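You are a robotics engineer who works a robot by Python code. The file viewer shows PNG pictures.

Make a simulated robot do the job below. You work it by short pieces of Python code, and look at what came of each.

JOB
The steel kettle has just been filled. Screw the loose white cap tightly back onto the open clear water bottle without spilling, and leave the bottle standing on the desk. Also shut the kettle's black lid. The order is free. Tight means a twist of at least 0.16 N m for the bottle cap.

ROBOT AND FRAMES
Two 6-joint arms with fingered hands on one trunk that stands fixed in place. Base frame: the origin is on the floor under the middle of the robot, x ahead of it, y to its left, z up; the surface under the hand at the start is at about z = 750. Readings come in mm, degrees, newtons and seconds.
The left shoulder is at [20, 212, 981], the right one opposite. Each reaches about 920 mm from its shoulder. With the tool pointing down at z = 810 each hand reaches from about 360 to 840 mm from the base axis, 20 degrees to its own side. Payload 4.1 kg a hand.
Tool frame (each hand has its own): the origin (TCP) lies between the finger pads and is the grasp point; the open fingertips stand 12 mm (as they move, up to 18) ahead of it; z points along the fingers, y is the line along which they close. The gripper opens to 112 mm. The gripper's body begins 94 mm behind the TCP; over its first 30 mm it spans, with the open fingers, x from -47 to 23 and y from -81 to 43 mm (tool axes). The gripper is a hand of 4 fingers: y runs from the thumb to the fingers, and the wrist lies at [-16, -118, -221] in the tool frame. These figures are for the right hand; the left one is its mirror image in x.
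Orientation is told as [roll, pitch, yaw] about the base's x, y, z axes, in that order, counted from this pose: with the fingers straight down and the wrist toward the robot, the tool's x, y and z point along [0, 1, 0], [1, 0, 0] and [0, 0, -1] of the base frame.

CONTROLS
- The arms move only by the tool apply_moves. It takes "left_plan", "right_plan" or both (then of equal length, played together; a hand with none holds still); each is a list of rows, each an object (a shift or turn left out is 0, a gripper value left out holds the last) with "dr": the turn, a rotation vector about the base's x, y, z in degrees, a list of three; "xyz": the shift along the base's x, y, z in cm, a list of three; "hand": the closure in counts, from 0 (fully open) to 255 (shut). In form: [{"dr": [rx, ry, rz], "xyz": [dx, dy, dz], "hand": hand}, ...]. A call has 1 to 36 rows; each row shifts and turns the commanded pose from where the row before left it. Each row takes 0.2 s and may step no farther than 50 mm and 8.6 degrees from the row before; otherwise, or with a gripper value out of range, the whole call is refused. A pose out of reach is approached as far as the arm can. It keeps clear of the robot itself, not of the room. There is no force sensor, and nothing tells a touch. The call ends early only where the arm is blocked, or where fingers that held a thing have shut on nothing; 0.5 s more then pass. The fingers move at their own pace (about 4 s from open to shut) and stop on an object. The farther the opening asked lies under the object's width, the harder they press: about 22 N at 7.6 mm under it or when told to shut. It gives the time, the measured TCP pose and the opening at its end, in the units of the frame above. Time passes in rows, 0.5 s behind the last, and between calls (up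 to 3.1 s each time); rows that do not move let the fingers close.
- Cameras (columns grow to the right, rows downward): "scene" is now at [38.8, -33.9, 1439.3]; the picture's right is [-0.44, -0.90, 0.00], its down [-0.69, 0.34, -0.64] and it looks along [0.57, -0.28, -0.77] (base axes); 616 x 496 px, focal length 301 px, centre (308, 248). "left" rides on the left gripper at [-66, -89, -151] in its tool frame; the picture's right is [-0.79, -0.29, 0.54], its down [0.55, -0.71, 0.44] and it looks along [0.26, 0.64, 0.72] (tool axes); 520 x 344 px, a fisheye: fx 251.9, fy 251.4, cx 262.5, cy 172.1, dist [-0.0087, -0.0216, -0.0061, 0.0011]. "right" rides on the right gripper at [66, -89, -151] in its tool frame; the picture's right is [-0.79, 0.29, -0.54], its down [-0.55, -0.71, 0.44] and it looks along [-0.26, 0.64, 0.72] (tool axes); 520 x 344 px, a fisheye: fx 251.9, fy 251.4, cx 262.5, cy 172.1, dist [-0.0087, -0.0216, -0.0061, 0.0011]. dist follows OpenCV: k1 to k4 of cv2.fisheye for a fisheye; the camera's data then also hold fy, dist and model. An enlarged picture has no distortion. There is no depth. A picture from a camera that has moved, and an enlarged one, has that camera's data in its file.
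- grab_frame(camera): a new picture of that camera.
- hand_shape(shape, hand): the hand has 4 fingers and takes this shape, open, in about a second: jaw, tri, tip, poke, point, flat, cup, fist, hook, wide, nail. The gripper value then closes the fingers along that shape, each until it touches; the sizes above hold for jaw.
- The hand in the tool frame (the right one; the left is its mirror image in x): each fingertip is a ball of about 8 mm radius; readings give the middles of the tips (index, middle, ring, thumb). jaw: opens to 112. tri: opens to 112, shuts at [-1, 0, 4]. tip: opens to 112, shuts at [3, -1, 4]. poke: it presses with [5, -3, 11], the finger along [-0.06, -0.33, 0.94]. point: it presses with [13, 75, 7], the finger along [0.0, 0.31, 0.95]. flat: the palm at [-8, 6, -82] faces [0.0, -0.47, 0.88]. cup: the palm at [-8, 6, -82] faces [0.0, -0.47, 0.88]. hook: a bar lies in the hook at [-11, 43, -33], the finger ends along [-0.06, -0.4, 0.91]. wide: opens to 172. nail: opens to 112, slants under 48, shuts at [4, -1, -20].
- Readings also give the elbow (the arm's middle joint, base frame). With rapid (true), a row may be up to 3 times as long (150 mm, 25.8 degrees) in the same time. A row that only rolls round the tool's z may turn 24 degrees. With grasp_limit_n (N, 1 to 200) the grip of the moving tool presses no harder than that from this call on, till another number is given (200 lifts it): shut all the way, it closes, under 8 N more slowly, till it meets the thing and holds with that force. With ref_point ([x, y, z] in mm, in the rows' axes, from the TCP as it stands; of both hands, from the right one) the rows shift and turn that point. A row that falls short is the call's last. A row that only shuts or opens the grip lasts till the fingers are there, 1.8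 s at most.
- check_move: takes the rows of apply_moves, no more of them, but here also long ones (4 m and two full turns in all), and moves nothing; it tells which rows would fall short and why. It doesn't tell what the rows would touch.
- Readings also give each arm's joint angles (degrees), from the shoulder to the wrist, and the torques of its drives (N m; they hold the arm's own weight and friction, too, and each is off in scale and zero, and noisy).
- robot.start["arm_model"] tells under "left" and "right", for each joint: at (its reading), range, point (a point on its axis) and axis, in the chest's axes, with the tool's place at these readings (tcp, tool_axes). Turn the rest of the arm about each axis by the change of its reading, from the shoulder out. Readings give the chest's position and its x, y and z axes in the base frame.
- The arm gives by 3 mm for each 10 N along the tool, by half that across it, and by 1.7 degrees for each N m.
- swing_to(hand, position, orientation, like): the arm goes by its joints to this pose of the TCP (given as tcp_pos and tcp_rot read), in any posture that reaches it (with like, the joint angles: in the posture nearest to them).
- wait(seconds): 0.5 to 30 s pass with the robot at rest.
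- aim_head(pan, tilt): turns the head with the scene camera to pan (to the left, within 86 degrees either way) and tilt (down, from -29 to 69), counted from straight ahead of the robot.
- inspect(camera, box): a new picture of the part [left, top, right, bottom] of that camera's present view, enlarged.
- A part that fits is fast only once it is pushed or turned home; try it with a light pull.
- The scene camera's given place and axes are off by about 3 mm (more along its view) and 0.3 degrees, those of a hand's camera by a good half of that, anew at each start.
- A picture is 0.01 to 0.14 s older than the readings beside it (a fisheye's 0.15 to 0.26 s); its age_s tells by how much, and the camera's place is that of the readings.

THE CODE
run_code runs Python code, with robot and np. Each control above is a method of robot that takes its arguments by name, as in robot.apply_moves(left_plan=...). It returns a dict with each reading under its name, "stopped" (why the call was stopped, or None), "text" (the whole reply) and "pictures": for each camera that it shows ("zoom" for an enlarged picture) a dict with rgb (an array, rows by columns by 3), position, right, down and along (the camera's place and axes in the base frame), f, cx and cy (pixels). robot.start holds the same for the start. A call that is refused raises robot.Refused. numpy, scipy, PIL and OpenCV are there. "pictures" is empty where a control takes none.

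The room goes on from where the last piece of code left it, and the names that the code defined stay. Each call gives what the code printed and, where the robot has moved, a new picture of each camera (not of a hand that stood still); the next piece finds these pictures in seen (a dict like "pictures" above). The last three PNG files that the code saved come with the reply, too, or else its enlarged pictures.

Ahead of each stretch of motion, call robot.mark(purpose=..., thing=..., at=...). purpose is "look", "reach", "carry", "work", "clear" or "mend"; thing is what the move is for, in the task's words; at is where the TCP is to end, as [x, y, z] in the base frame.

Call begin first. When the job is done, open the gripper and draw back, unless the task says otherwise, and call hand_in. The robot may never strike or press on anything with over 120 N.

Request:
begin()

```text
The code runs in /workdir/runs/start0.
time: 0.0
left_tcp_pos: [458.9, -61.4, 1166.3]
left_tcp_rot: [0.0, 0.0, -27.6]
left_grip_width: 111.8
left_shape: jaw
left_fingertips: [[-12.1, 63.2, 4.4], [10.7, 64.2, 3.4], [33.7, 63.6, 0.3], [0.1, -63.6, 2.0]]
left_joint angles: [-50.5, 24.0, 0.0, 82.0, -30.1, 56.5, 30.0]
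left_joint torques: [-1.9, -11.52, 1.06, -6.78, -1.37, -0.81, 0.06]
left_elbow: [134.7, 188.3, 1333.4]
right_tcp_pos: [432.3, -491.8, 1112.4]
right_tcp_rot: [0.0, 0.0, -27.7]
right_grip_width: 111.5
right_shape: jaw
right_fingertips: [[11.3, 62.7, 3.9], [-11.3, 64.1, 4.0], [-34.1, 64.4, -0.3], [-0.2, -64.5, 1.8]]
right_joint angles: [10.0, -1.6, 0.0, 98.1, -36.9, 46.5, 28.5]
right_joint torques: [-1.91, -8.12, -0.1, -6.34, -1.49, -1.33, 0.01]
right_elbow: [47.6, -340.8, 1330.3]
chest position: [0.3, 0.0, 980.1]
chest axes: [[1.0, 0.0, 0.0], [0.0, 1.0, 0.0], [0.0, 0.0, 1.0]]
head pan, tilt: [-26.3, 50.3]
at 0 s; pictures: scene, right, left
```

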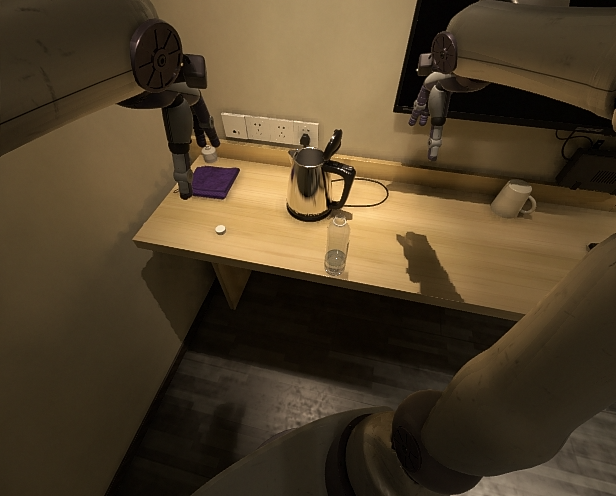

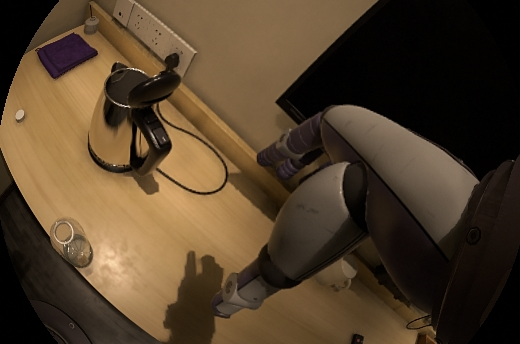

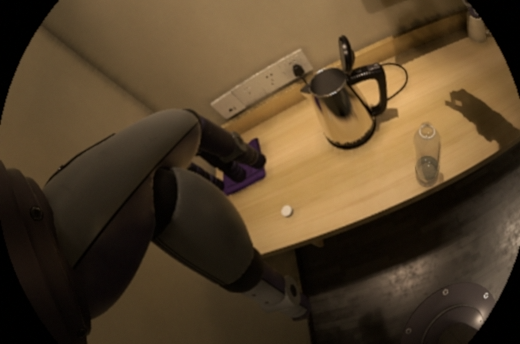

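```python
import json
print(robot.start.keys())
print(robot.start['arm_model'])
for k,v in robot.start['pictures'].items():
    print(k,{a:b for a,b in v.items() if a!='rgb'})
r1=robot.inspect(camera='scene',box=[270,115,380,235])
r2=robot.inspect(camera='scene',box=[295,200,380,285])
r3=robot.inspect(camera='scene',box=[180,195,260,265])
for r in (r1,r2,r3):
    print({a:b for a,b in r['pictures']['zoom'].items() if a!='rgb'}, r['pictures']['zoom']['rgb'].shape)
```

```text
dict_keys(['stopped', 'text', 'time', 'left_tcp_pos', 'left_tcp_rot', 'left_grip_width', 'left_shape', 'left_fingertips', 'left_joint angles', 'left_joint torques', 'left_elbow', 'right_tcp_pos', 'right_tcp_rot', 'right_grip_width', 'right_shape', 'right_fingertips', 'right_joint angles', 'right_joint torques', 'right_elbow', 'chest position', 'chest axes', 'head pan, tilt', 'pictures', 'arm_model'])
{'left': {'at': [-50.54, 24.04, 0.0, 82.02, -30.06, 56.54, 29.95], 'range': [[-129.0, 129.0], [-84.0, 118.0], [0.0, 0.0], [2.0, 147.0], [-164.0, 164.0], [-115.0, 115.0], [-172.0, 172.0]], 'point': [[20.0, 156.6, -151.4], [20.0, 211.9, 0.0], [48.9, 213.9, 107.8], [137.4, 189.4, 354.4], [198.7, 122.9, 389.3], [362.7, 8.1, 407.1], [399.9, -11.5, 351.2]], 'axis': [[0.0, 0.3429, 0.9394], [0.7721, 0.597, -0.2179], [0.0, 0.0, 0.0], [0.7721, 0.597, -0.2179], [-0.6108, 0.7918, 0.0053], [0.7562, 0.5814, 0.3002], [-0.5325, 0.2802, 0.7987]], 'slides': [False, False, False, False, False, False, False], 'tcp': [459.6, -61.5, 185.7], 'tool_axes': [[0.4654, 0.8851, -0.0002], [0.8851, -0.4654, -0.0001], [-0.0002, -0.0002, -1.0]]}, 'right': {'at': [10.01, -1.56, 0.0, 98.11, -36.94, 46.48, 28.47], 'range': [[-129.0, 129.0], [-84.0, 118.0], [0.0, 0.0], [2.0, 147.0], [-164.0, 164.0], [-115.0, 115.0], [-172.0, 172.0]], 'point':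 [[20.0, -156.6, -151.4], [20.0, -211.9, 0.0], [17.0, -249.7, 105.0], [45.8, -344.1, 348.9], [137.7, -368.2, 367.6], [320.1, -451.5, 353.8], [357.4, -471.1, 297.9]], 'axis': [[0.0, 0.3429, -0.9394], [0.1738, 0.9251, 0.3377], [0.0, 0.0, 0.0], [0.1738, 0.9251, 0.3377], [0.9784, -0.1231, -0.1663], [0.0714, 0.9553, -0.2869], [0.5329, -0.2796, -0.7986]], 'slides': [False, False, False, False, False, False, False], 'tcp': [432.4, -491.8, 132.4], 'tool_axes': [[0.4648, 0.8854, 0.0001], [0.8855, -0.4648, 0.0], [0.0, 0.0001, -1.0]]}}
scene {'position': array([  38.8,  -33.9, 1439.3]), 'right': array([-0.4424, -0.8968,  0.    ]), 'down': array([-0.6904,  0.3406, -0.6382]), 'along': array([ 0.5724, -0.2824, -0.7699]), 'f': 300.8, 'cx': 308.0, 'cy': 248.0, 'age_s': 0.049}
right {'position': array([ 385.3, -390.9, 1263.6]), 'right': array([-0.1149, -0.8351,  0.538 ]), 'down': array([-0.8857, -0.159 , -0.4361]), 'along': array([ 0.4498, -0.5266, -0.7214]), 'f': 251.9, 'cx': 262.5, 'cy': 172.1, 'fy': 251.4, 'dist': array([-0.0087, -0.0216, -0.0061,  0.0011]), 'model': 'fisheye', 'age_s': 0.242}
left {'position': array([ 350.3,  -79.6, 1316.5]), 'right': array([-0.6229, -0.568 , -0.5381]), 'down': array([-0.3712,  0.82  , -0.4357]), 'along': array([ 0.6886, -0.0716, -0.7216]), 'f': 251.9, 'cx': 262.5, 'cy': 172.1, 'fy': 251.4, 'dist': array([-0.0087, -0.0216, -0.0061,  0.0011]), 'model': 'fisheye', 'age_s': 0.177}
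{'position': array([  38.8,  -33.9, 1439.3]), 'right': array([-0.4424, -0.8968,  0.    ]), 'down': array([-0.6904,  0.3406, -0.6382]), 'along': array([ 0.5724, -0.2824, -0.7699]), 'f': 1243.5, 'cx': 237.7, 'cy': 549.7, 'age_s': 0.049} (496, 616, 3)
{'position': array([  38.8,  -33.9, 1439.3]), 'right': array([-0.4424, -0.8968,  0.    ]), 'down': array([-0.6904,  0.3406, -0.6382]), 'along': array([ 0.5724, -0.2824, -0.7699]), 'f': 1755.5, 'cx': 135.9, 'cy': 280.1, 'age_s': 0.049} (496, 616, 3)
{'position': array([  38.8,  -33.9, 1439.3]), 'right': array([-0.4424, -0.8968,  0.    ]), 'down': array([-0.6904,  0.3406, -0.6382]), 'along': array([ 0.5724, -0.2824, -0.7699]), 'f': 2131.6, 'cx': 931.5, 'cy': 375.5, 'age_s': 0.049} (496, 616, 3)
at 0 s; pictures: 002_zoom.png, 003_zoom.png, 004_zoom.png
```

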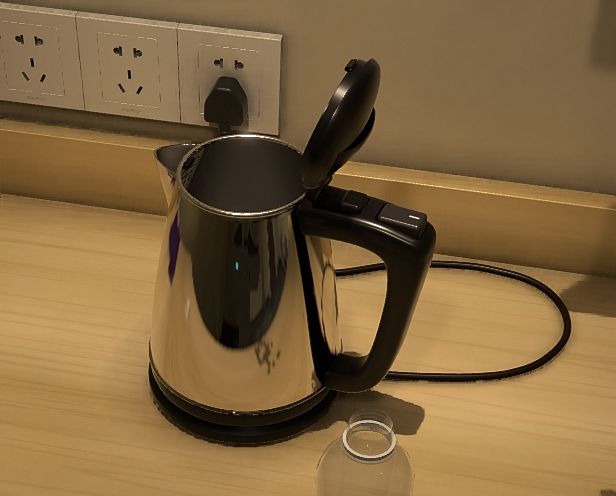

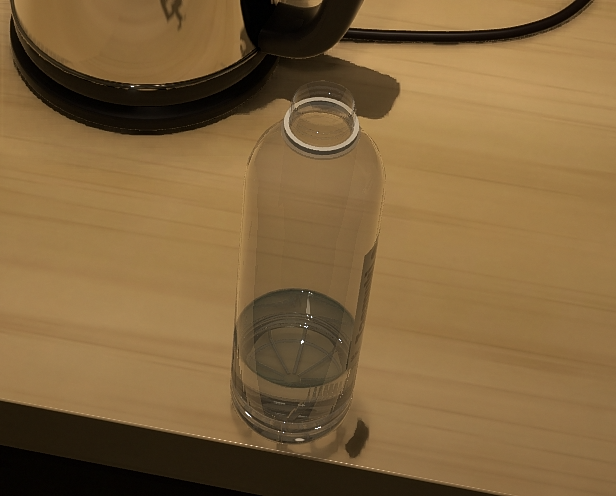

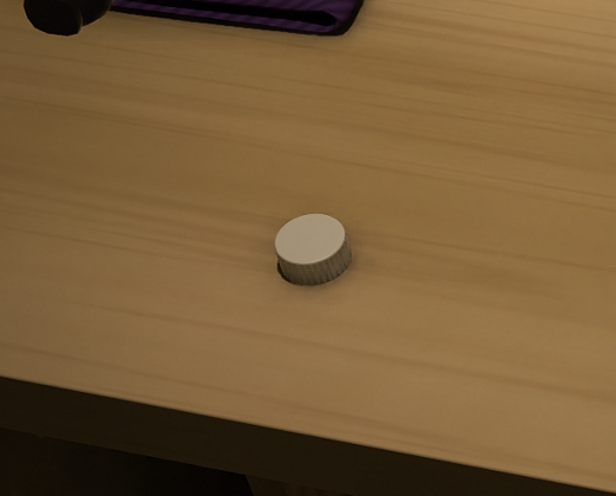

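```python
import cv2
from PIL import Image, ImageDraw
from scipy.spatial.transform import Rotation as Rot
Z={}
Z['sk'],Z['sb'],Z['sc']=[r['pictures']['zoom'] for r in (r1,r2,r3)]
def ray(p,u,v):
    if p.get('model')=='fisheye':
        K=np.array([[p['f'],0,p['cx']],[0,p['fy'],p['cy']],[0,0,1.]])
        x,y=cv2.fisheye.undistortPoints(np.array([[[u,v]]],float),K,np.array(p['dist'],float))[0,0]
    else:
        x=(u-p['cx'])/p['f']; y=(v-p['cy'])/p.get('fy',p['f'])
    d=x*np.array(p['right'])+y*np.array(p['down'])+np.array(p['along'])
    return np.array(p['position'],float),d/np.linalg.norm(d)
def proj(p,P):
    P=np.atleast_2d(np.array(P,float))-np.array(p['position'])
    c=np.stack([P@np.array(p['right']),P@np.array(p['down']),P@np.array(p['along'])],1)
    if p.get('model')=='fisheye':
        r=np.hypot(c[:,0],c[:,1]); th=np.arctan2(r,c[:,2]); k=p['dist']
        td=th*(1+k[0]*th**2+k[1]*th**4+k[2]*th**6+k[3]*th**8)
        return np.stack([p['cx']+p['f']*td*c[:,0]/r,p['cy']+p['fy']*td*c[:,1]/r],1)
    return np.stack([p['cx']+p['f']*c[:,0]/c[:,2],p['cy']+p.get('fy',p['f'])*c[:,1]/c[:,2]],1)
def onz(p,u,v,z):
    o,d=ray(p,u,v); return o+d*(z-o[2])/d[2]
def tri(obs):
    A=np.zeros((3,3));b=np.zeros(3);R=[ray(*o) for o in obs]
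    for o,d in R:
        M=np.eye(3)-np.outer(d,d);A+=M;b+=M@o
    P=np.linalg.solve(A,b)
    return P,[round(float(np.linalg.norm(np.cross(P-o,d))),1) for o,d in R]
def zoom(cam,box,name):
    Z[name]=robot.inspect(camera=cam,box=box)['pictures']['zoom']
    print(name,{a:b for a,b in Z[name].items() if a!='rgb'},Z[name]['rgb'].shape)
    return Z[name]
np.set_printoptions(precision=2,suppress=True,linewidth=150)
zoom('left',[385,115,470,195],'lb')
zoom('right',[30,205,115,280],'rb')
zoom('left',[260,190,315,232],'lc')
```

```text
lb {'position': array([ 350.3,  -79.6, 1316.5]), 'right': array([-0.62, -0.57, -0.54]), 'down': array([-0.37,  0.82, -0.44]), 'along': array([ 0.69, -0.07, -0.72]), 'f': 840.1, 'cx': -446.9, 'cy': 341.0, 'age_s': 0.177} (520, 520, 3)
rb {'position': array([ 385.3, -390.9, 1263.6]), 'right': array([-0.11, -0.84,  0.54]), 'down': array([-0.89, -0.16, -0.44]), 'along': array([ 0.45, -0.53, -0.72]), 'f': 537.7, 'cx': 881.7, 'cy': 14.4, 'age_s': 0.242} (520, 520, 3)
lc {'position': array([ 350.3,  -79.6, 1316.5]), 'right': array([-0.62, -0.57, -0.54]), 'down': array([-0.37,  0.82, -0.44]), 'along': array([ 0.69, -0.07, -0.72]), 'f': 1939.8, 'cx': 60.2, 'cy': -49.0, 'age_s': 0.177} (520, 520, 3)
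at 0 s; pictures: 005_zoom.png, 006_zoom.png, 007_zoom.png
```

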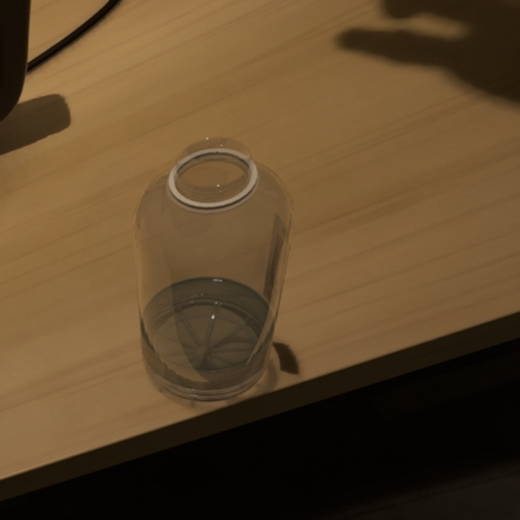

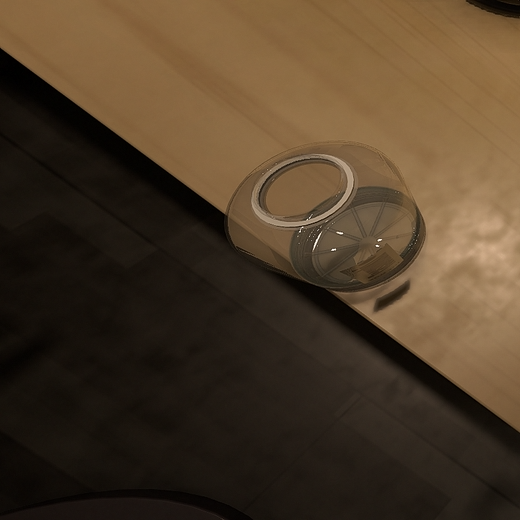

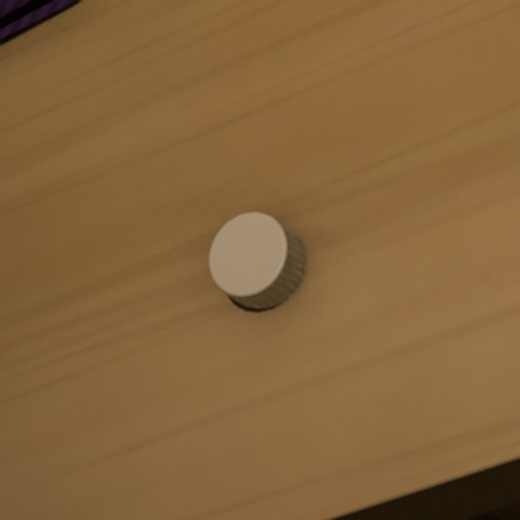

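```python
zoom('left',[290,25,400,155],'lk')
zoom('right',[80,50,195,180],'rk')
zoom('right',[0,95,50,135],'rc')
```

```text
lk {'position': array([ 350.3,  -79.6, 1316.5]), 'right': array([-0.62, -0.57, -0.54]), 'down': array([-0.37,  0.82, -0.44]), 'along': array([ 0.69, -0.07, -0.72]), 'f': 736.3, 'cx': -46.7, 'cy': 570.1, 'age_s': 0.177} (520, 520, 3)
rk {'position': array([ 385.3, -390.9, 1263.6]), 'right': array([-0.11, -0.84,  0.54]), 'down': array([-0.89, -0.16, -0.44]), 'along': array([ 0.45, -0.53, -0.72]), 'f': 686.8, 'cx': 708.8, 'cy': 484.1, 'age_s': 0.242} (520, 520, 3)
rc {'position': array([ 385.3, -390.9, 1263.6]), 'right': array([-0.11, -0.84,  0.54]), 'down': array([-0.89, -0.16, -0.44]), 'along': array([ 0.45, -0.53, -0.72]), 'f': 268.3, 'cx': 575.2, 'cy': 575.2, 'age_s': 0.242} (520, 520, 3)
at 0 s; pictures: 008_zoom.png, 009_zoom.png, 010_zoom.png
```

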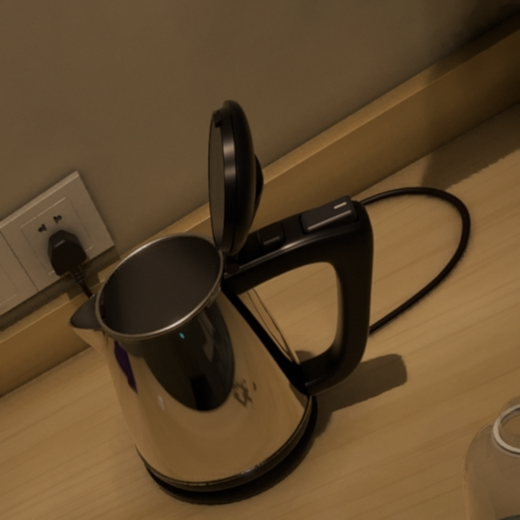

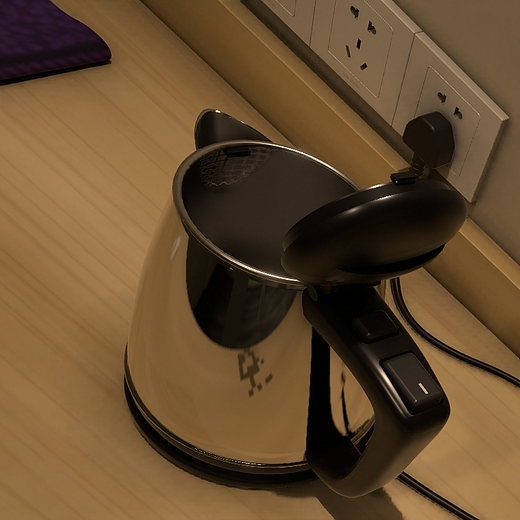

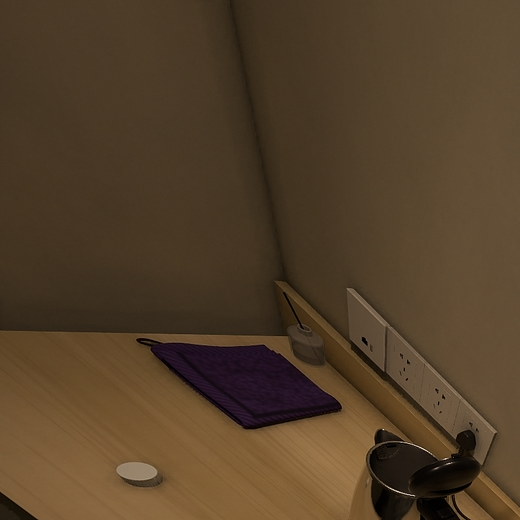

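```python
print('cap top',tri([(Z['sc'],310,238.5),(Z['lc'],248,253.5),(Z['rc'],137,471)]))
print('cap top',tri([(Z['sc'],310,238.5),(Z['lc'],248,253.5)]))
print('ring',tri([(Z['sb'],321.5,124),(Z['lb'],212.5,178),(Z['rb'],303,190)]))
print('ring',tri([(Z['lb'],212.5,178),(Z['rb'],303,190)]))
print('bottom',tri([(Z['lb'],208,355),(Z['rb'],361,246)]))
print('spout',tri([(Z['sk'],155,152),(Z['lk'],70,323),(Z['rk'],203,111)]))
print('lid tab',tri([(Z['sk'],352,63),(Z['lk'],218,115),(Z['rk'],404,177)]))
print('switch mark',tri([(Z['sk'],415,216),(Z['lk'],340,205),(Z['rk'],423,388)]))
print('rim centre',tri([(Z['sk'],243,175),(Z['lk'],161,287),(Z['rk'],270,213)]))
for u,v in [(133,240),(300,274),(520,317),(200,150),(500,195)]:
    print(u,v,onz(robot.start['pictures']['scene'],u,v,750))
```

```text
cap top (array([727.64, -76.36, 763.66]), [3.3, 3.3, 0.7])
cap top (array([718.84, -75.87, 773.81]), [3.0, 3.0])
ring (array([ 447.96, -319.  ,  941.38]), [0.9, 1.4, 0.9])
ring (array([ 447.72, -319.43,  941.04]), [1.1, 1.1])
bottom (array([ 445.5 , -317.47,  770.9 ]), [1.7, 1.7])
spout (array([ 756.66, -326.13,  942.76]), [3.2, 1.9, 1.3])
lid tab (array([ 648.56, -414.8 , 1040.76]), [2.8, 1.3, 1.6])
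switch mark (array([ 608.74, -446.55,  945.86]), [1.7, 1.7, 0.7])
rim centre (array([ 694.59, -364.8 ,  948.86]), [3.9, 2.2, 1.9])
133 240 [815.27 176.92 750.  ]
300 274 [ 476.99 -225.31  750.  ]
520 317 [ 115.71 -663.04  750.  ]
200 150 [1211.61 -121.45  750.  ]
500 195 [ 470.41 -993.06  750.  ]
at 0 s; pictures: none, as the robot has not moved
```

```python
from scipy.optimize import least_squares
AM=robot.start['arm_model']; CH=np.array(robot.start['chest position'])
R0=np.array([[0,1,0],[1,0,0],[0,0,-1.]]).T
def rpy2R(r): return Rot.from_euler('xyz',r,degrees=True).as_matrix()@R0
def R2rpy(R): return Rot.from_matrix(R@R0.T).as_euler('xyz',degrees=True)
def fk(h,q,pts=False):
    m=AM[h]; R=np.eye(3); t=np.zeros(3); P=[];AX=[]
    for i in range(7):
        p=np.array(m['point'][i]); a=np.array(m['axis'][i])
        P.append(R@p+t+CH); AX.append(R@a)
        if i==2: continue
        Ri=Rot.from_rotvec(a/np.linalg.norm(a)*np.radians(q[i]-m['at'][i])).as_matrix()
        t=t+R@(p-Ri@p); R=R@Ri
    T=R@np.array(m['tcp'])+t+CH; RR=R@np.array(m['tool_axes']).T
    return (T,RR,np.array(P),np.array(AX)) if pts else (T,RR)
IDX=[0,1,3,4,5,6]
def ik(h,p,R,q0):
    rg=np.array(AM[h]['range'])[IDX]
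    def f(x):
        q=np.zeros(7);q[IDX]=x;T,RR=fk(h,q)
        return np.r_[T-p,200*Rot.from_matrix(RR@R.T).as_rotvec()]
    s=least_squares(f,np.clip(np.array(q0,float)[IDX],rg[:,0]+.01,rg[:,1]-.01),bounds=(rg[:,0],rg[:,1]),max_nfev=60)
    q=np.zeros(7);q[IDX]=s.x
    return q,float(np.linalg.norm(s.fun))
print(rpy2R([0,0,-27.6]).T)
B=np.array([447.5,-319,952])
for h,y0 in (('left',-50),('right',-20)):
    for sg in (1,-1):
        q=AM[h]['at']
        for k in range(0,200,20):
            yaw=y0+sg*k
            q,e=ik(h,B,rpy2R([0,0,yaw]),q)
            P=fk(h,q,True)[2]
            print(h,yaw,q.round(0),round(e,1),'elbow',P[3].round(0),'wrist',P[5].round(0))
            if e>2: break
```

```text
[[ 0.46  0.89  0.  ]
 [ 0.89 -0.46  0.  ]
 [ 0.    0.   -1.  ]]
left -50 [-58.  58.   0.  72. -27.  32.  24.] 0.0 elbow [ 200.    3. 1233.] wrist [ 384. -218. 1173.]
left -30 [-60.  59.   0.  75. -46.  38.  60.] 0.0 elbow [ 188.   -8. 1232.] wrist [ 353. -246. 1173.]
left -10 [-63.  63.   0.  68. -50.  53.  79.] 0.0 elbow [ 178.  -34. 1214.] wrist [ 334. -282. 1173.]
left 10 [-65.  72.   0.  51. -47.  72.  90.] 0.0 elbow [ 172.  -72. 1170.] wrist [ 328. -323. 1173.]
left 30 [-66.  86.   0.  22. -45.  93.  96.] 10.8 elbow [ 170. -113. 1090.] wrist [ 328. -350. 1170.]
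left -50 [-58.  58.   0.  72. -27.  32.  24.] 0.0 elbow [ 200.    3. 1233.] wrist [ 384. -218. 1173.]
left -70 [-54.  61.   0.  60.  -2.  40. -17.] 0.0 elbow [ 220.    1. 1216.] wrist [ 423. -202. 1173.]
left -90 [-51.  68.   0.  41.  12.  59. -44.] 0.0 elbow [ 245.  -13. 1177.] wrist [ 464. -201. 1173.]
left -110 [-49.  81.   0.   9.  19.  85. -59.] 8.8 elbow [ 265.  -46. 1096.] wrist [ 493. -204. 1170.]
right -20 [  3.   4.   0. 138. -96.  26.  97.] 0.0 elbow [  80. -342. 1326.] wrist [ 331. -294. 1173.]
right 0 [  8.   3.   0. 136. -85.  11.  66.] 0.0 elbow [  74. -346. 1325.] wrist [ 329. -336. 1173.]
right 20 [  24.    5.    0.  125. -149.  -18.  103.] 0.0 elbow [  85. -365. 1315.] wrist [ 342. -375. 1173.]
right 40 [  27.    9.    0.  117. -149.  -35.   85.] 0.0 elbow [ 106. -377. 1304.] wrist [ 368. -408. 1173.]
right 60 [  28.   15.    0.  107. -155.  -51.   74.] 0.0 elbow [ 136. -389. 1288.] wrist [ 403. -430. 1173.]
right 80 [  27.   21.    0.   96. -161.  -67.   64.] 0.0 elbow [ 170. -397. 1269.] wrist [ 443. -438. 1173.]
right 100 [  26.   26.    0.   87. -164.  -80.   51.] 12.9 elbow [ 199. -402. 1248.] wrist [ 476. -444. 1168.]
right -20 [  3.   4.   0. 138. -96.  26.  97.] 0.0 elbow [  80. -342. 1326.] wrist [ 331. -294. 1173.]
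right -40 [ -5.   7.   0. 137. -87.  43. 112.] 0.0 elbow [ 102. -330. 1325.] wrist [ 346. -256. 1173.]
right -60 [-11.  12.   0. 132. -75.  57. 124.] 0.0 elbow [ 132. -313. 1322.] wrist [ 374. -225. 1173.]
right -80 [-15.  18.   0. 124. -63.  69. 135.] 0.0 elbow [ 165. -294. 1315.] wrist [ 411. -205. 1173.]
right -100 [-15.  24.   0. 114. -52.  79. 144.] 0.0 elbow [ 197. -278. 1303.] wrist [ 452. -200. 1173.]
right -120 [-14.  29.   0. 102. -42.  89. 154.] 0.0 elbow [ 227. -269. 1287.] wrist [ 492. -208. 1173.]
right -140 [-11.  34.   0.  91. -32.  97. 165.] 0.0 elbow [ 252. -267. 1269.] wrist [ 527. -230. 1173.]
right -160 [ -7.  38.   0.  78. -23. 106. 172.] 16.2 elbow [ 275. -276. 1246.] wrist [ 559. -275. 1175.]
at 0 s; pictures: none, as the robot has not moved
```

```python
def sideR(h,head,down=0):
    a=np.radians(head);d=np.radians(down)
    z=np.array([np.cos(a)*np.cos(d),np.sin(a)*np.cos(d),-np.sin(d)])
    up=np.array([np.cos(a)*np.sin(d),np.sin(a)*np.sin(d),np.cos(d)])
    x=up if h=='right' else -up
    return np.stack([x,np.cross(z,x),z],1)
rng=np.random.default_rng(0)
def allik(h,p,R,n=14):
    out=[];rg=np.array(AM[h]['range'])
    for i in range(n):
        q0=AM[h]['at'] if i==0 else rng.uniform(rg[:,0],rg[:,1])
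        q,e=ik(h,p,R,q0)
        if e<1 and not any(np.abs(q-o).max()<3 for o in out): out.append(q)
    return out
H=np.array([447.5,-319,840])
for h,heads in (('right',(20,40,60,80,100,120)),('left',(-50,-70,-90,-110))):
    for hd in heads:
        for dn in (0,20):
            for q in allik(h,H,sideR(h,hd,dn),8):
                P=fk(h,q,True)[2]
                print(h,hd,dn,q.round(0),'elbow',P[3].round(0),'wrist',P[5].round(0))
```

```text
right 40 0 [  55.   55.    0.  133.  122.   93. -117.] elbow [ 207. -526. 1060.] wrist [ 202. -371.  823.]
right 40 20 [  52.   41.    0.  141.  133.   76. -125.] elbow [ 187. -501. 1149.] wrist [ 208. -366.  900.]
right 60 0 [ 55.  50.   0. 116. 101.  79. -95.] elbow [ 199. -520. 1095.] wrist [ 234. -452.  823.]
right 60 0 [ 49.  47.   0. 141. -70. -85.  64.] elbow [ 216. -500. 1116.] wrist [ 234. -452.  823.]
right 60 20 [  51.   37.    0.  123.  105.   61. -101.] elbow [ 178. -491. 1172.] wrist [ 238. -445.  900.]
right 60 20 [ 43.  34.   0. 146. -57. -68.  57.] elbow [ 198. -463. 1193.] wrist [ 238. -445.  900.]
right 80 0 [ 50.  50.   0.  98.  82.  79. -73.] elbow [ 219. -507. 1096.] wrist [ 293. -517.  823.]
right 80 0 [ 52.  48.   0. 124. -95. -77.  83.] elbow [ 205. -511. 1108.] wrist [ 293. -517.  823.]
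right 80 20 [ 46.  39.   0. 104.  78.  63. -78.] elbow [ 201. -482. 1165.] wrist [ 294. -509.  900.]
right 80 20 [ 48.  36.   0. 130. -90. -61.  76.] elbow [ 187. -483. 1177.] wrist [ 294. -509.  900.]
right 100 0 [ 44.  55.   0.  79.  66.  89. -56.] elbow [ 254. -489. 1072.] wrist [ 370. -558.  823.]
right 100 0 [  50.   53.    0.  104. -117.  -82.  102.] elbow [ 224. -510. 1078.] wrist [ 370. -558.  823.]
right 100 20 [ 41.  45.   0.  86.  60.  74. -63.] elbow [ 238. -471. 1139.] wrist [ 368. -550.  900.]
right 100 20 [  48.   43.    0.  110. -118.  -67.   95.] elbow [ 206. -493. 1142.] wrist [ 368. -550.  900.]
right 120 0 [ 38.  64.   0.  57.  56. 104. -43.] elbow [ 294. -461. 1030.] wrist [ 456. -570.  823.]
right 120 20 [ 35.  53.   0.  67.  47.  90. -54.] elbow [ 282. -452. 1098.] wrist [ 452. -563.  900.]
right 120 20 [  44.   51.    0.   87. -137.  -82.  108.] elbow [ 245. -488. 1096.] wrist [ 452. -563.  900.]
left -50 0 [-66.  87.   0.  83.  55. -80.  63.] elbow [ 169. -116. 1081.] wrist [ 215. -225.  824.]
left -50 0 [ -55.   85.    0.  104. -137.   93. -103.] elbow [ 235.  -78. 1079.] wrist [ 215. -225.  824.]
left -50 20 [-66.  77.   0.  85.  68. -63.  39.] elbow [ 171.  -90. 1141.] wrist [ 220. -231.  900.]
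left -70 0 [-59.  83.   0.  99.  27. -81.  74.] elbow [ 215.  -85. 1098.] wrist [ 261. -151.  824.]
left -70 20 [-60.  73.   0. 100.  38. -59.  54.] elbow [ 204.  -59. 1161.] wrist [ 263. -159.  900.]
left -90 0 [-47.  80.   0. 106.  -4. -80.  77.] elbow [ 276.  -33. 1102.] wrist [329. -98. 824.]
left -90 0 [ -29.   80.    0.  100.  158.   74. -102.] elbow [ 347.   52. 1068.] wrist [329. -98. 824.]
left -90 20 [-50.  70.   0. 108.   5. -56.  63.] elbow [ 253.  -15. 1165.] wrist [ 329. -105.  900.]
left -110 0 [-35.  79.   0. 102. -37. -71.  83.] elbow [ 326.   25. 1089.] wrist [412. -71. 824.]
left -110 0 [-24.  80.   0.  82. 125.  60. -81.] elbow [ 362.   81. 1058.] wrist [412. -71. 824.]
left -110 20 [-39.  69.   0. 105. -31. -50.  73.] elbow [ 301.   33. 1150.] wrist [410. -78. 900.]
left -110 20 [-28.  70.   0.  86. 124.  40. -87.] elbow [ 341.   84. 1123.] wrist [409. -78. 900.]
at 0 s; pictures: none, as the robot has not moved
```

```python
def show(p,name,gain=1.0,gamma=0.6,scale=2,curves=(),pts=(),crop=None):
    im=(255*np.clip(p['rgb']/255.*gain,0,1)**gamma).astype(np.uint8)
    im=Image.fromarray(im).resize((im.shape[1]*scale,im.shape[0]*scale),Image.BICUBIC)
    d=ImageDraw.Draw(im)
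    cols=['red','lime','cyan','yellow','magenta']
    for i,c in enumerate(curves):
        uv=(proj(p,c)+0.0)*scale
        for a in uv: d.ellipse([a[0]-1,a[1]-1,a[0]+1,a[1]+1],fill=cols[i%5])
    for P in pts:
        a=proj(p,P)[0]*scale; d.ellipse([a[0]-3,a[1]-3,a[0]+3,a[1]+3],outline='red')
    if crop: im=im.crop([c*scale for c in crop])
    im.save(name+'.png')
show(zoom('scene',[285,122,357,180],'sk2'),'a')
show(zoom('left',[300,30,375,105],'lk2'),'b')
show(zoom('right',[100,50,185,125],'rk2'),'c')
```

```text
sk2 {'position': array([  38.8,  -33.9, 1439.3]), 'right': array([-0.44, -0.9 ,  0.  ]), 'down': array([-0.69,  0.34, -0.64]), 'along': array([ 0.57, -0.28, -0.77]), 'f': 2572.7, 'cx': 196.8, 'cy': 1077.5, 'age_s': 0.049} (496, 616, 3)
lk2 {'position': array([ 350.3,  -79.6, 1316.5]), 'right': array([-0.62, -0.57, -0.54]), 'down': array([-0.37,  0.82, -0.44]), 'along': array([ 0.69, -0.07, -0.72]), 'f': 1223.2, 'cx': -172.7, 'cy': 857.0, 'age_s': 0.177} (520, 520, 3)
rk2 {'position': array([ 385.3, -390.9, 1263.6]), 'right': array([-0.11, -0.84,  0.54]), 'down': array([-0.89, -0.16, -0.44]), 'along': array([ 0.45, -0.53, -0.72]), 'f': 968.0, 'cx': 831.7, 'cy': 667.9, 'age_s': 0.242} (520, 520, 3)
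at 0 s; pictures: a.png, b.png, c.png
```

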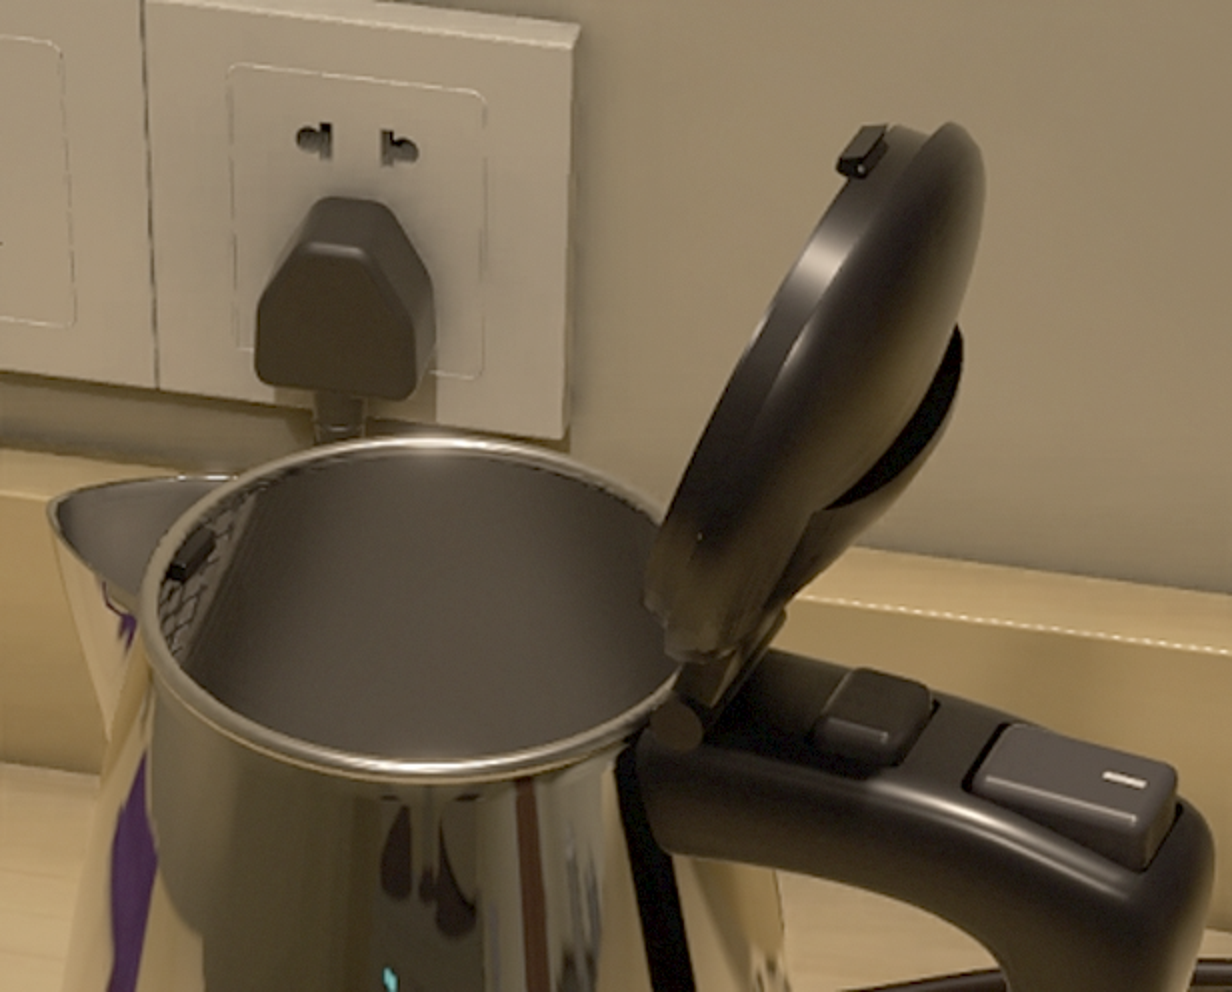

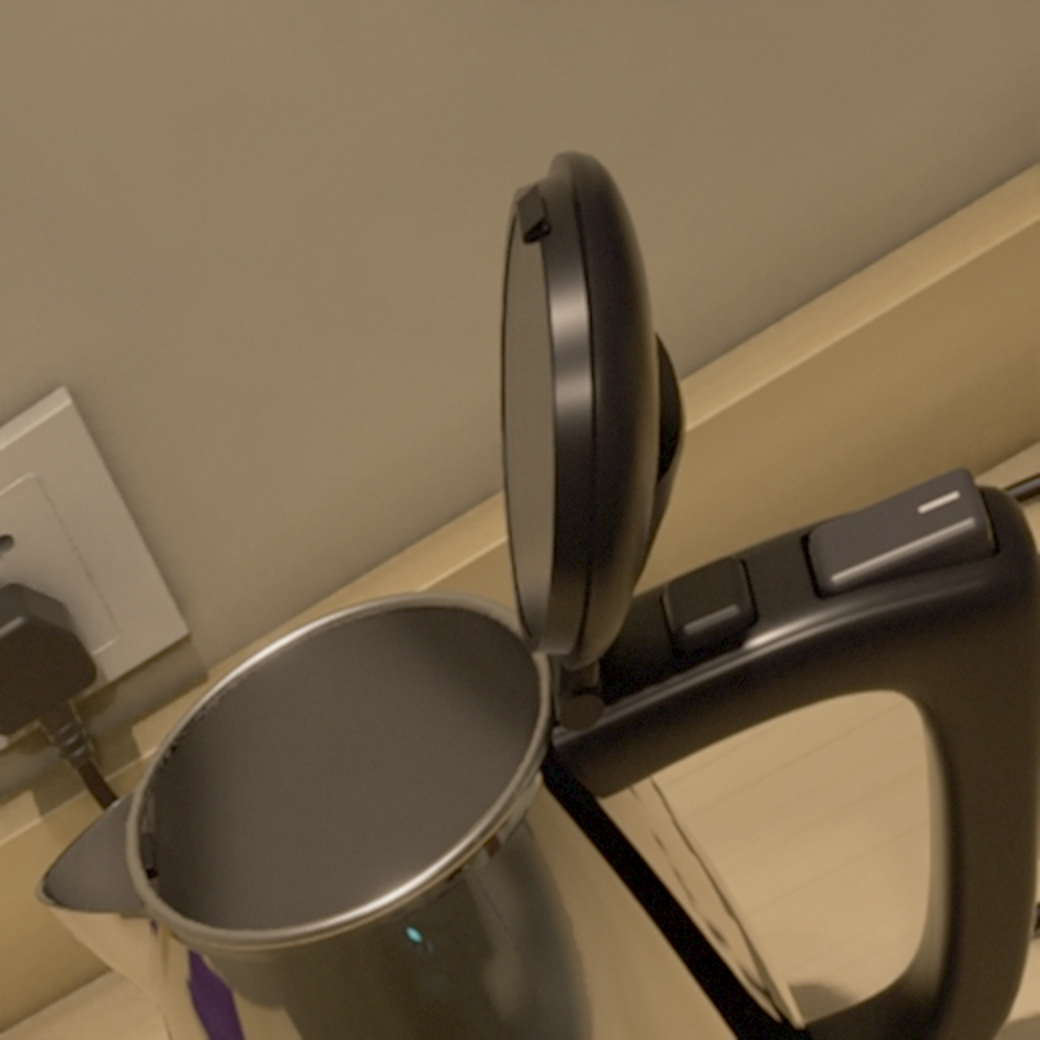

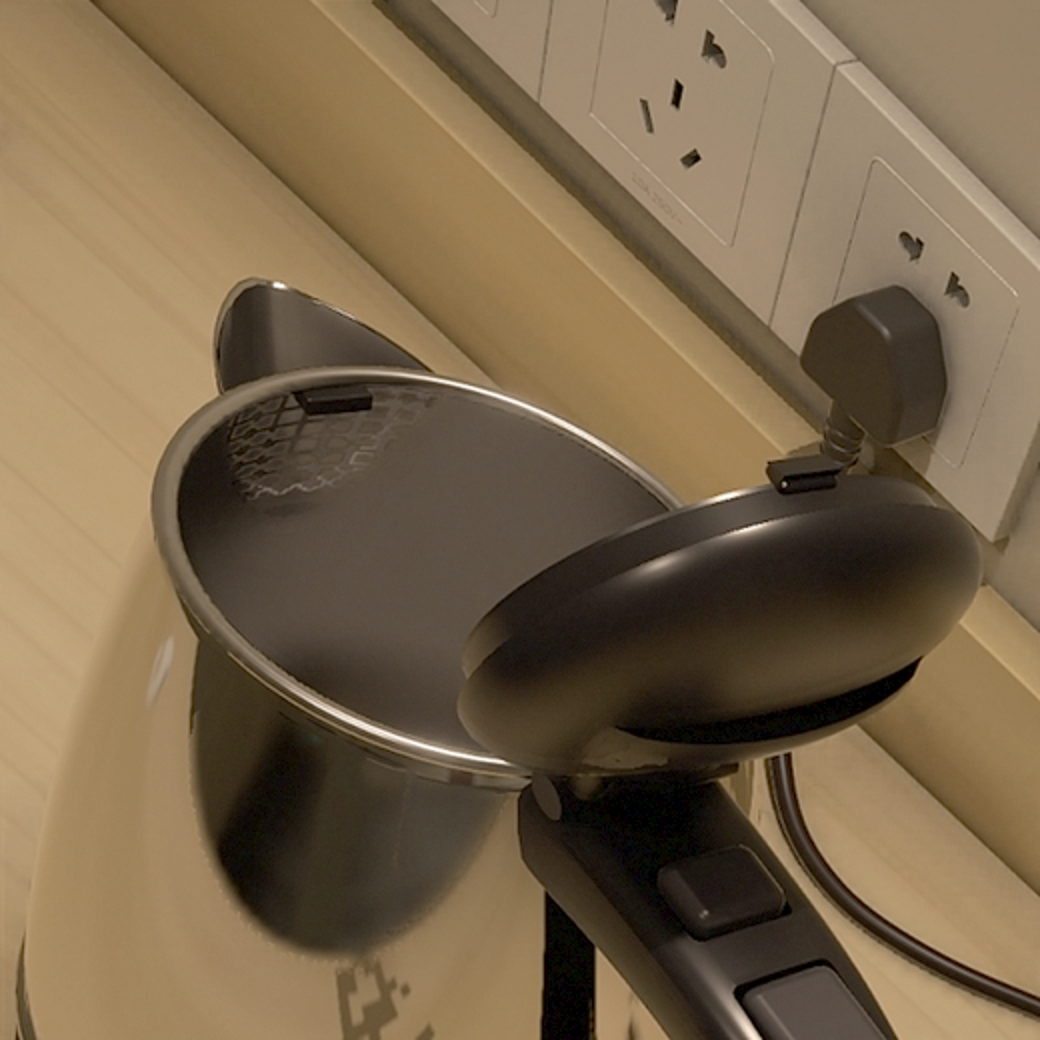

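```python
def corr(p,c):
    # c: rot (deg, camera axes) , shift (mm, camera axes)
    A=np.stack([p['right'],p['down'],p['along']],1)
    A2=A@Rot.from_rotvec(np.radians(c[:3])).as_matrix()
    q=dict(p); q['right'],q['down'],q['along']=A2.T; q['position']=np.array(p['position'])+A@c[3:]
    return q
feat={
'hinge':[('sk2',677/2,725/2),('lk2',582/2,708/2),('rk2',546/2,797/2)],
'tab':[('sk2',864/2,148/2),('lk2',532/2,212/2),('rk2',803/2,470/2)],
'catch':[('sk2',192/2,550/2),('lk2',150/2,850/2),('rk2',333/2,398/2)],
'sw':[('sk2',1124/2,779/2),('lk2',939/2,502/2),('rk',423,388)],
'btn':[('sk2',878/2,702/2),('lk2',706/2,592/2),('rk2',722/2,880/2)],
'sock':[('sk2',565/2,437/2),('lk2',188/2,636/2),('rk2',1000/2,540/2)],
'ring':[('sb',321.5,124),('lb',212.5,178),('rb',303.5,190)],
'cap':[('sc',310,238.5),('lc',248,253.5),('rc',137,471)],
}
names=list(feat)
def res(x):
    C={'s':x[0:6],'l':x[6:12],'r':x[12:18]}
    r=[C['s']/np.array([.25,.25,.25,2.5,2.5,4]),C['l']/np.array([.15,.15,.15,1.5,1.5,2]),C['r']/np.array([.15,.15,.15,1.5,1.5,2])]
    for i,n in enumerate(names):
        P=x[18+3*i:21+3*i]
        for k,u,v in feat[n]:
            o,d=ray(corr(Z[k],C[k[0]]),u,v); r.append(np.cross(P-o,d)/0.4)
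    return np.concatenate(r)
x0=np.r_[np.zeros(18),np.concatenate([tri([(Z[k],u,v) for k,u,v in feat[n]])[0] for n in names])]
s=least_squares(res,x0); x=s.x
C={'s':x[0:6],'l':x[6:12],'r':x[12:18]};print(C,s.cost)
F={}
for i,n in enumerate(names):
    F[n],e=tri([(corr(Z[k],C[k[0]]),u,v) for k,u,v in feat[n]]);print(n,F[n],e)
def circ(c,r,n=60,a=(1,0,0),b=(0,1,0)):
    t=np.linspace(0,2*np.pi,n,endpoint=False)[:,None]
    return np.array(c)+r*(np.cos(t)*np.array(a)+np.sin(t)*np.array(b))
rim=[('sk2',[(148,610),(430,443),(430,770),(250,738),(600,742),(600,478),(240,485)]),('lk2',[(135,840),(230,937),(400,895),(545,690),(430,600),(270,652)]),('rk2',[(166,500),(330,376),(530,412),(350,722),(230,645),(660,492)])]
def rr(x):
    return np.array([np.linalg.norm(onz(corr(Z[k],C[k[0]]),u/2,v/2,x[2])[:2]-x[:2])-x[3] for k,l in rim for u,v in l])
s=least_squares(rr,[695,-365,949,48]);print('rim',s.x,np.abs(s.fun).max());RIM=s.x
for k,uv in (('sc',[(275,245),(345,232)]),('lc',[(209,260),(287,247)])):
    a,b=[onz(corr(Z[k],C[k[0]]),u,v,F['cap'][2]) for u,v in uv];print('cap dia',np.linalg.norm(a-b))
c=F['cap'];b=F['ring']
show(corr(Z['sc'],C['s']),'a',curves=[circ(c,15),circ(c-[0,0,14],15)],scale=4,crop=(230,180,400,320))
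show(corr(Z['sb'],C['s']),'b',curves=[circ(b,15),circ(b+[0,0,13],12.5),circ([b[0],b[1],755],30),circ([b[0],b[1],900],30)])
```

```text
{'s': array([-0.14,  0.01,  0.1 ,  1.38, -0.47,  6.65]), 'l': array([ 0.05, -0.18, -0.  , -0.45,  1.65, -0.07]), 'r': array([-0.16,  0.02, -0.06,  1.28, -0.27, -0.63])} 10.935575279359822
hinge [ 656.22 -392.01  939.97] [0.3, 0.5, 0.5]
tab [ 653.39 -417.22 1034.52] [0.0, 0.0, 0.0]
catch [ 742.18 -345.51  935.38] [0.5, 0.4, 0.3]
sw [ 612.92 -449.64  938.75] [0.1, 0.1, 0.0]
btn [ 645.98 -422.61  941.21] [0.4, 0.2, 0.2]
sock [ 890.9  -496.38  831.16] [0.4, 0.6, 0.4]
ring [ 448.45 -319.43  938.03] [0.2, 0.3, 0.1]
cap [728.53 -76.35 761.22] [0.1, 0.2, 0.1]
rim [ 708.54 -373.16  936.9    46.99] 1.0506069993365088
cap dia 29.858474095381865
cap dia 29.932706040876898
at 0 s; pictures: a.png, b.png
```

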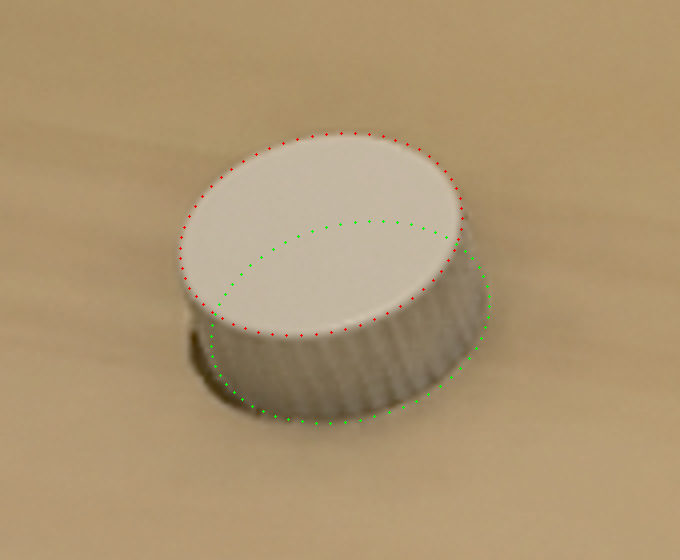

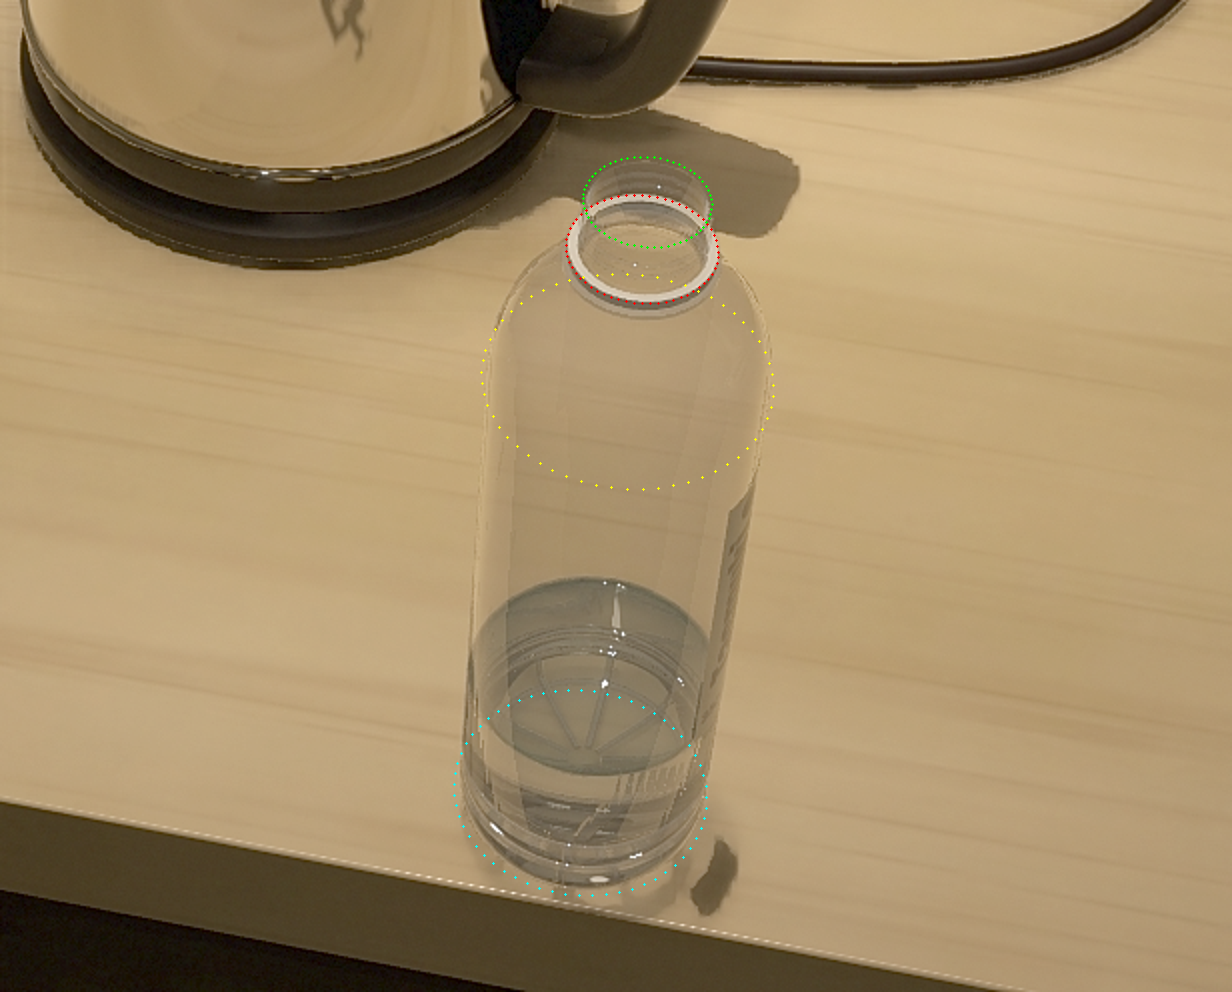

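```python
U=(F['catch']-F['sw'])*[1,1,0];U/=np.linalg.norm(U);V=np.array([-U[1],U[0],0]);EZ=np.array([0,0,1.])
HG=RIM[:3]+U*((F['hinge']-RIM[:3])@U);HG[2]=940
print(U,HG)
def lidpt(ang,s,h,v=0):
    a=np.radians(ang);return HG+U*(s*np.cos(a)-h*np.sin(a))+EZ*(s*np.sin(a)+h*np.cos(a))+V*v
def lidcirc(ang,h,r,s0=52.5):
    return np.array([lidpt(ang,s0+r*np.cos(t),h,r*np.sin(t)) for t in np.linspace(0,6.283,70)])
cv=[lidcirc(106,-1,45),lidcirc(106,-10,42),lidcirc(106,9,27),np.array([lidpt(106,s,15) for s in range(0,101,10)]),lidcirc(106,5,38)]
for n,k in zip('abc',('sk2','lk2','rk2')): show(corr(Z[k],C[k[0]]),n,curves=cv)
```

```text
[ 0.78  0.63 -0.  ] [ 667.6  -406.14  940.  ]
at 0 s; pictures: a.png, b.png, c.png
```

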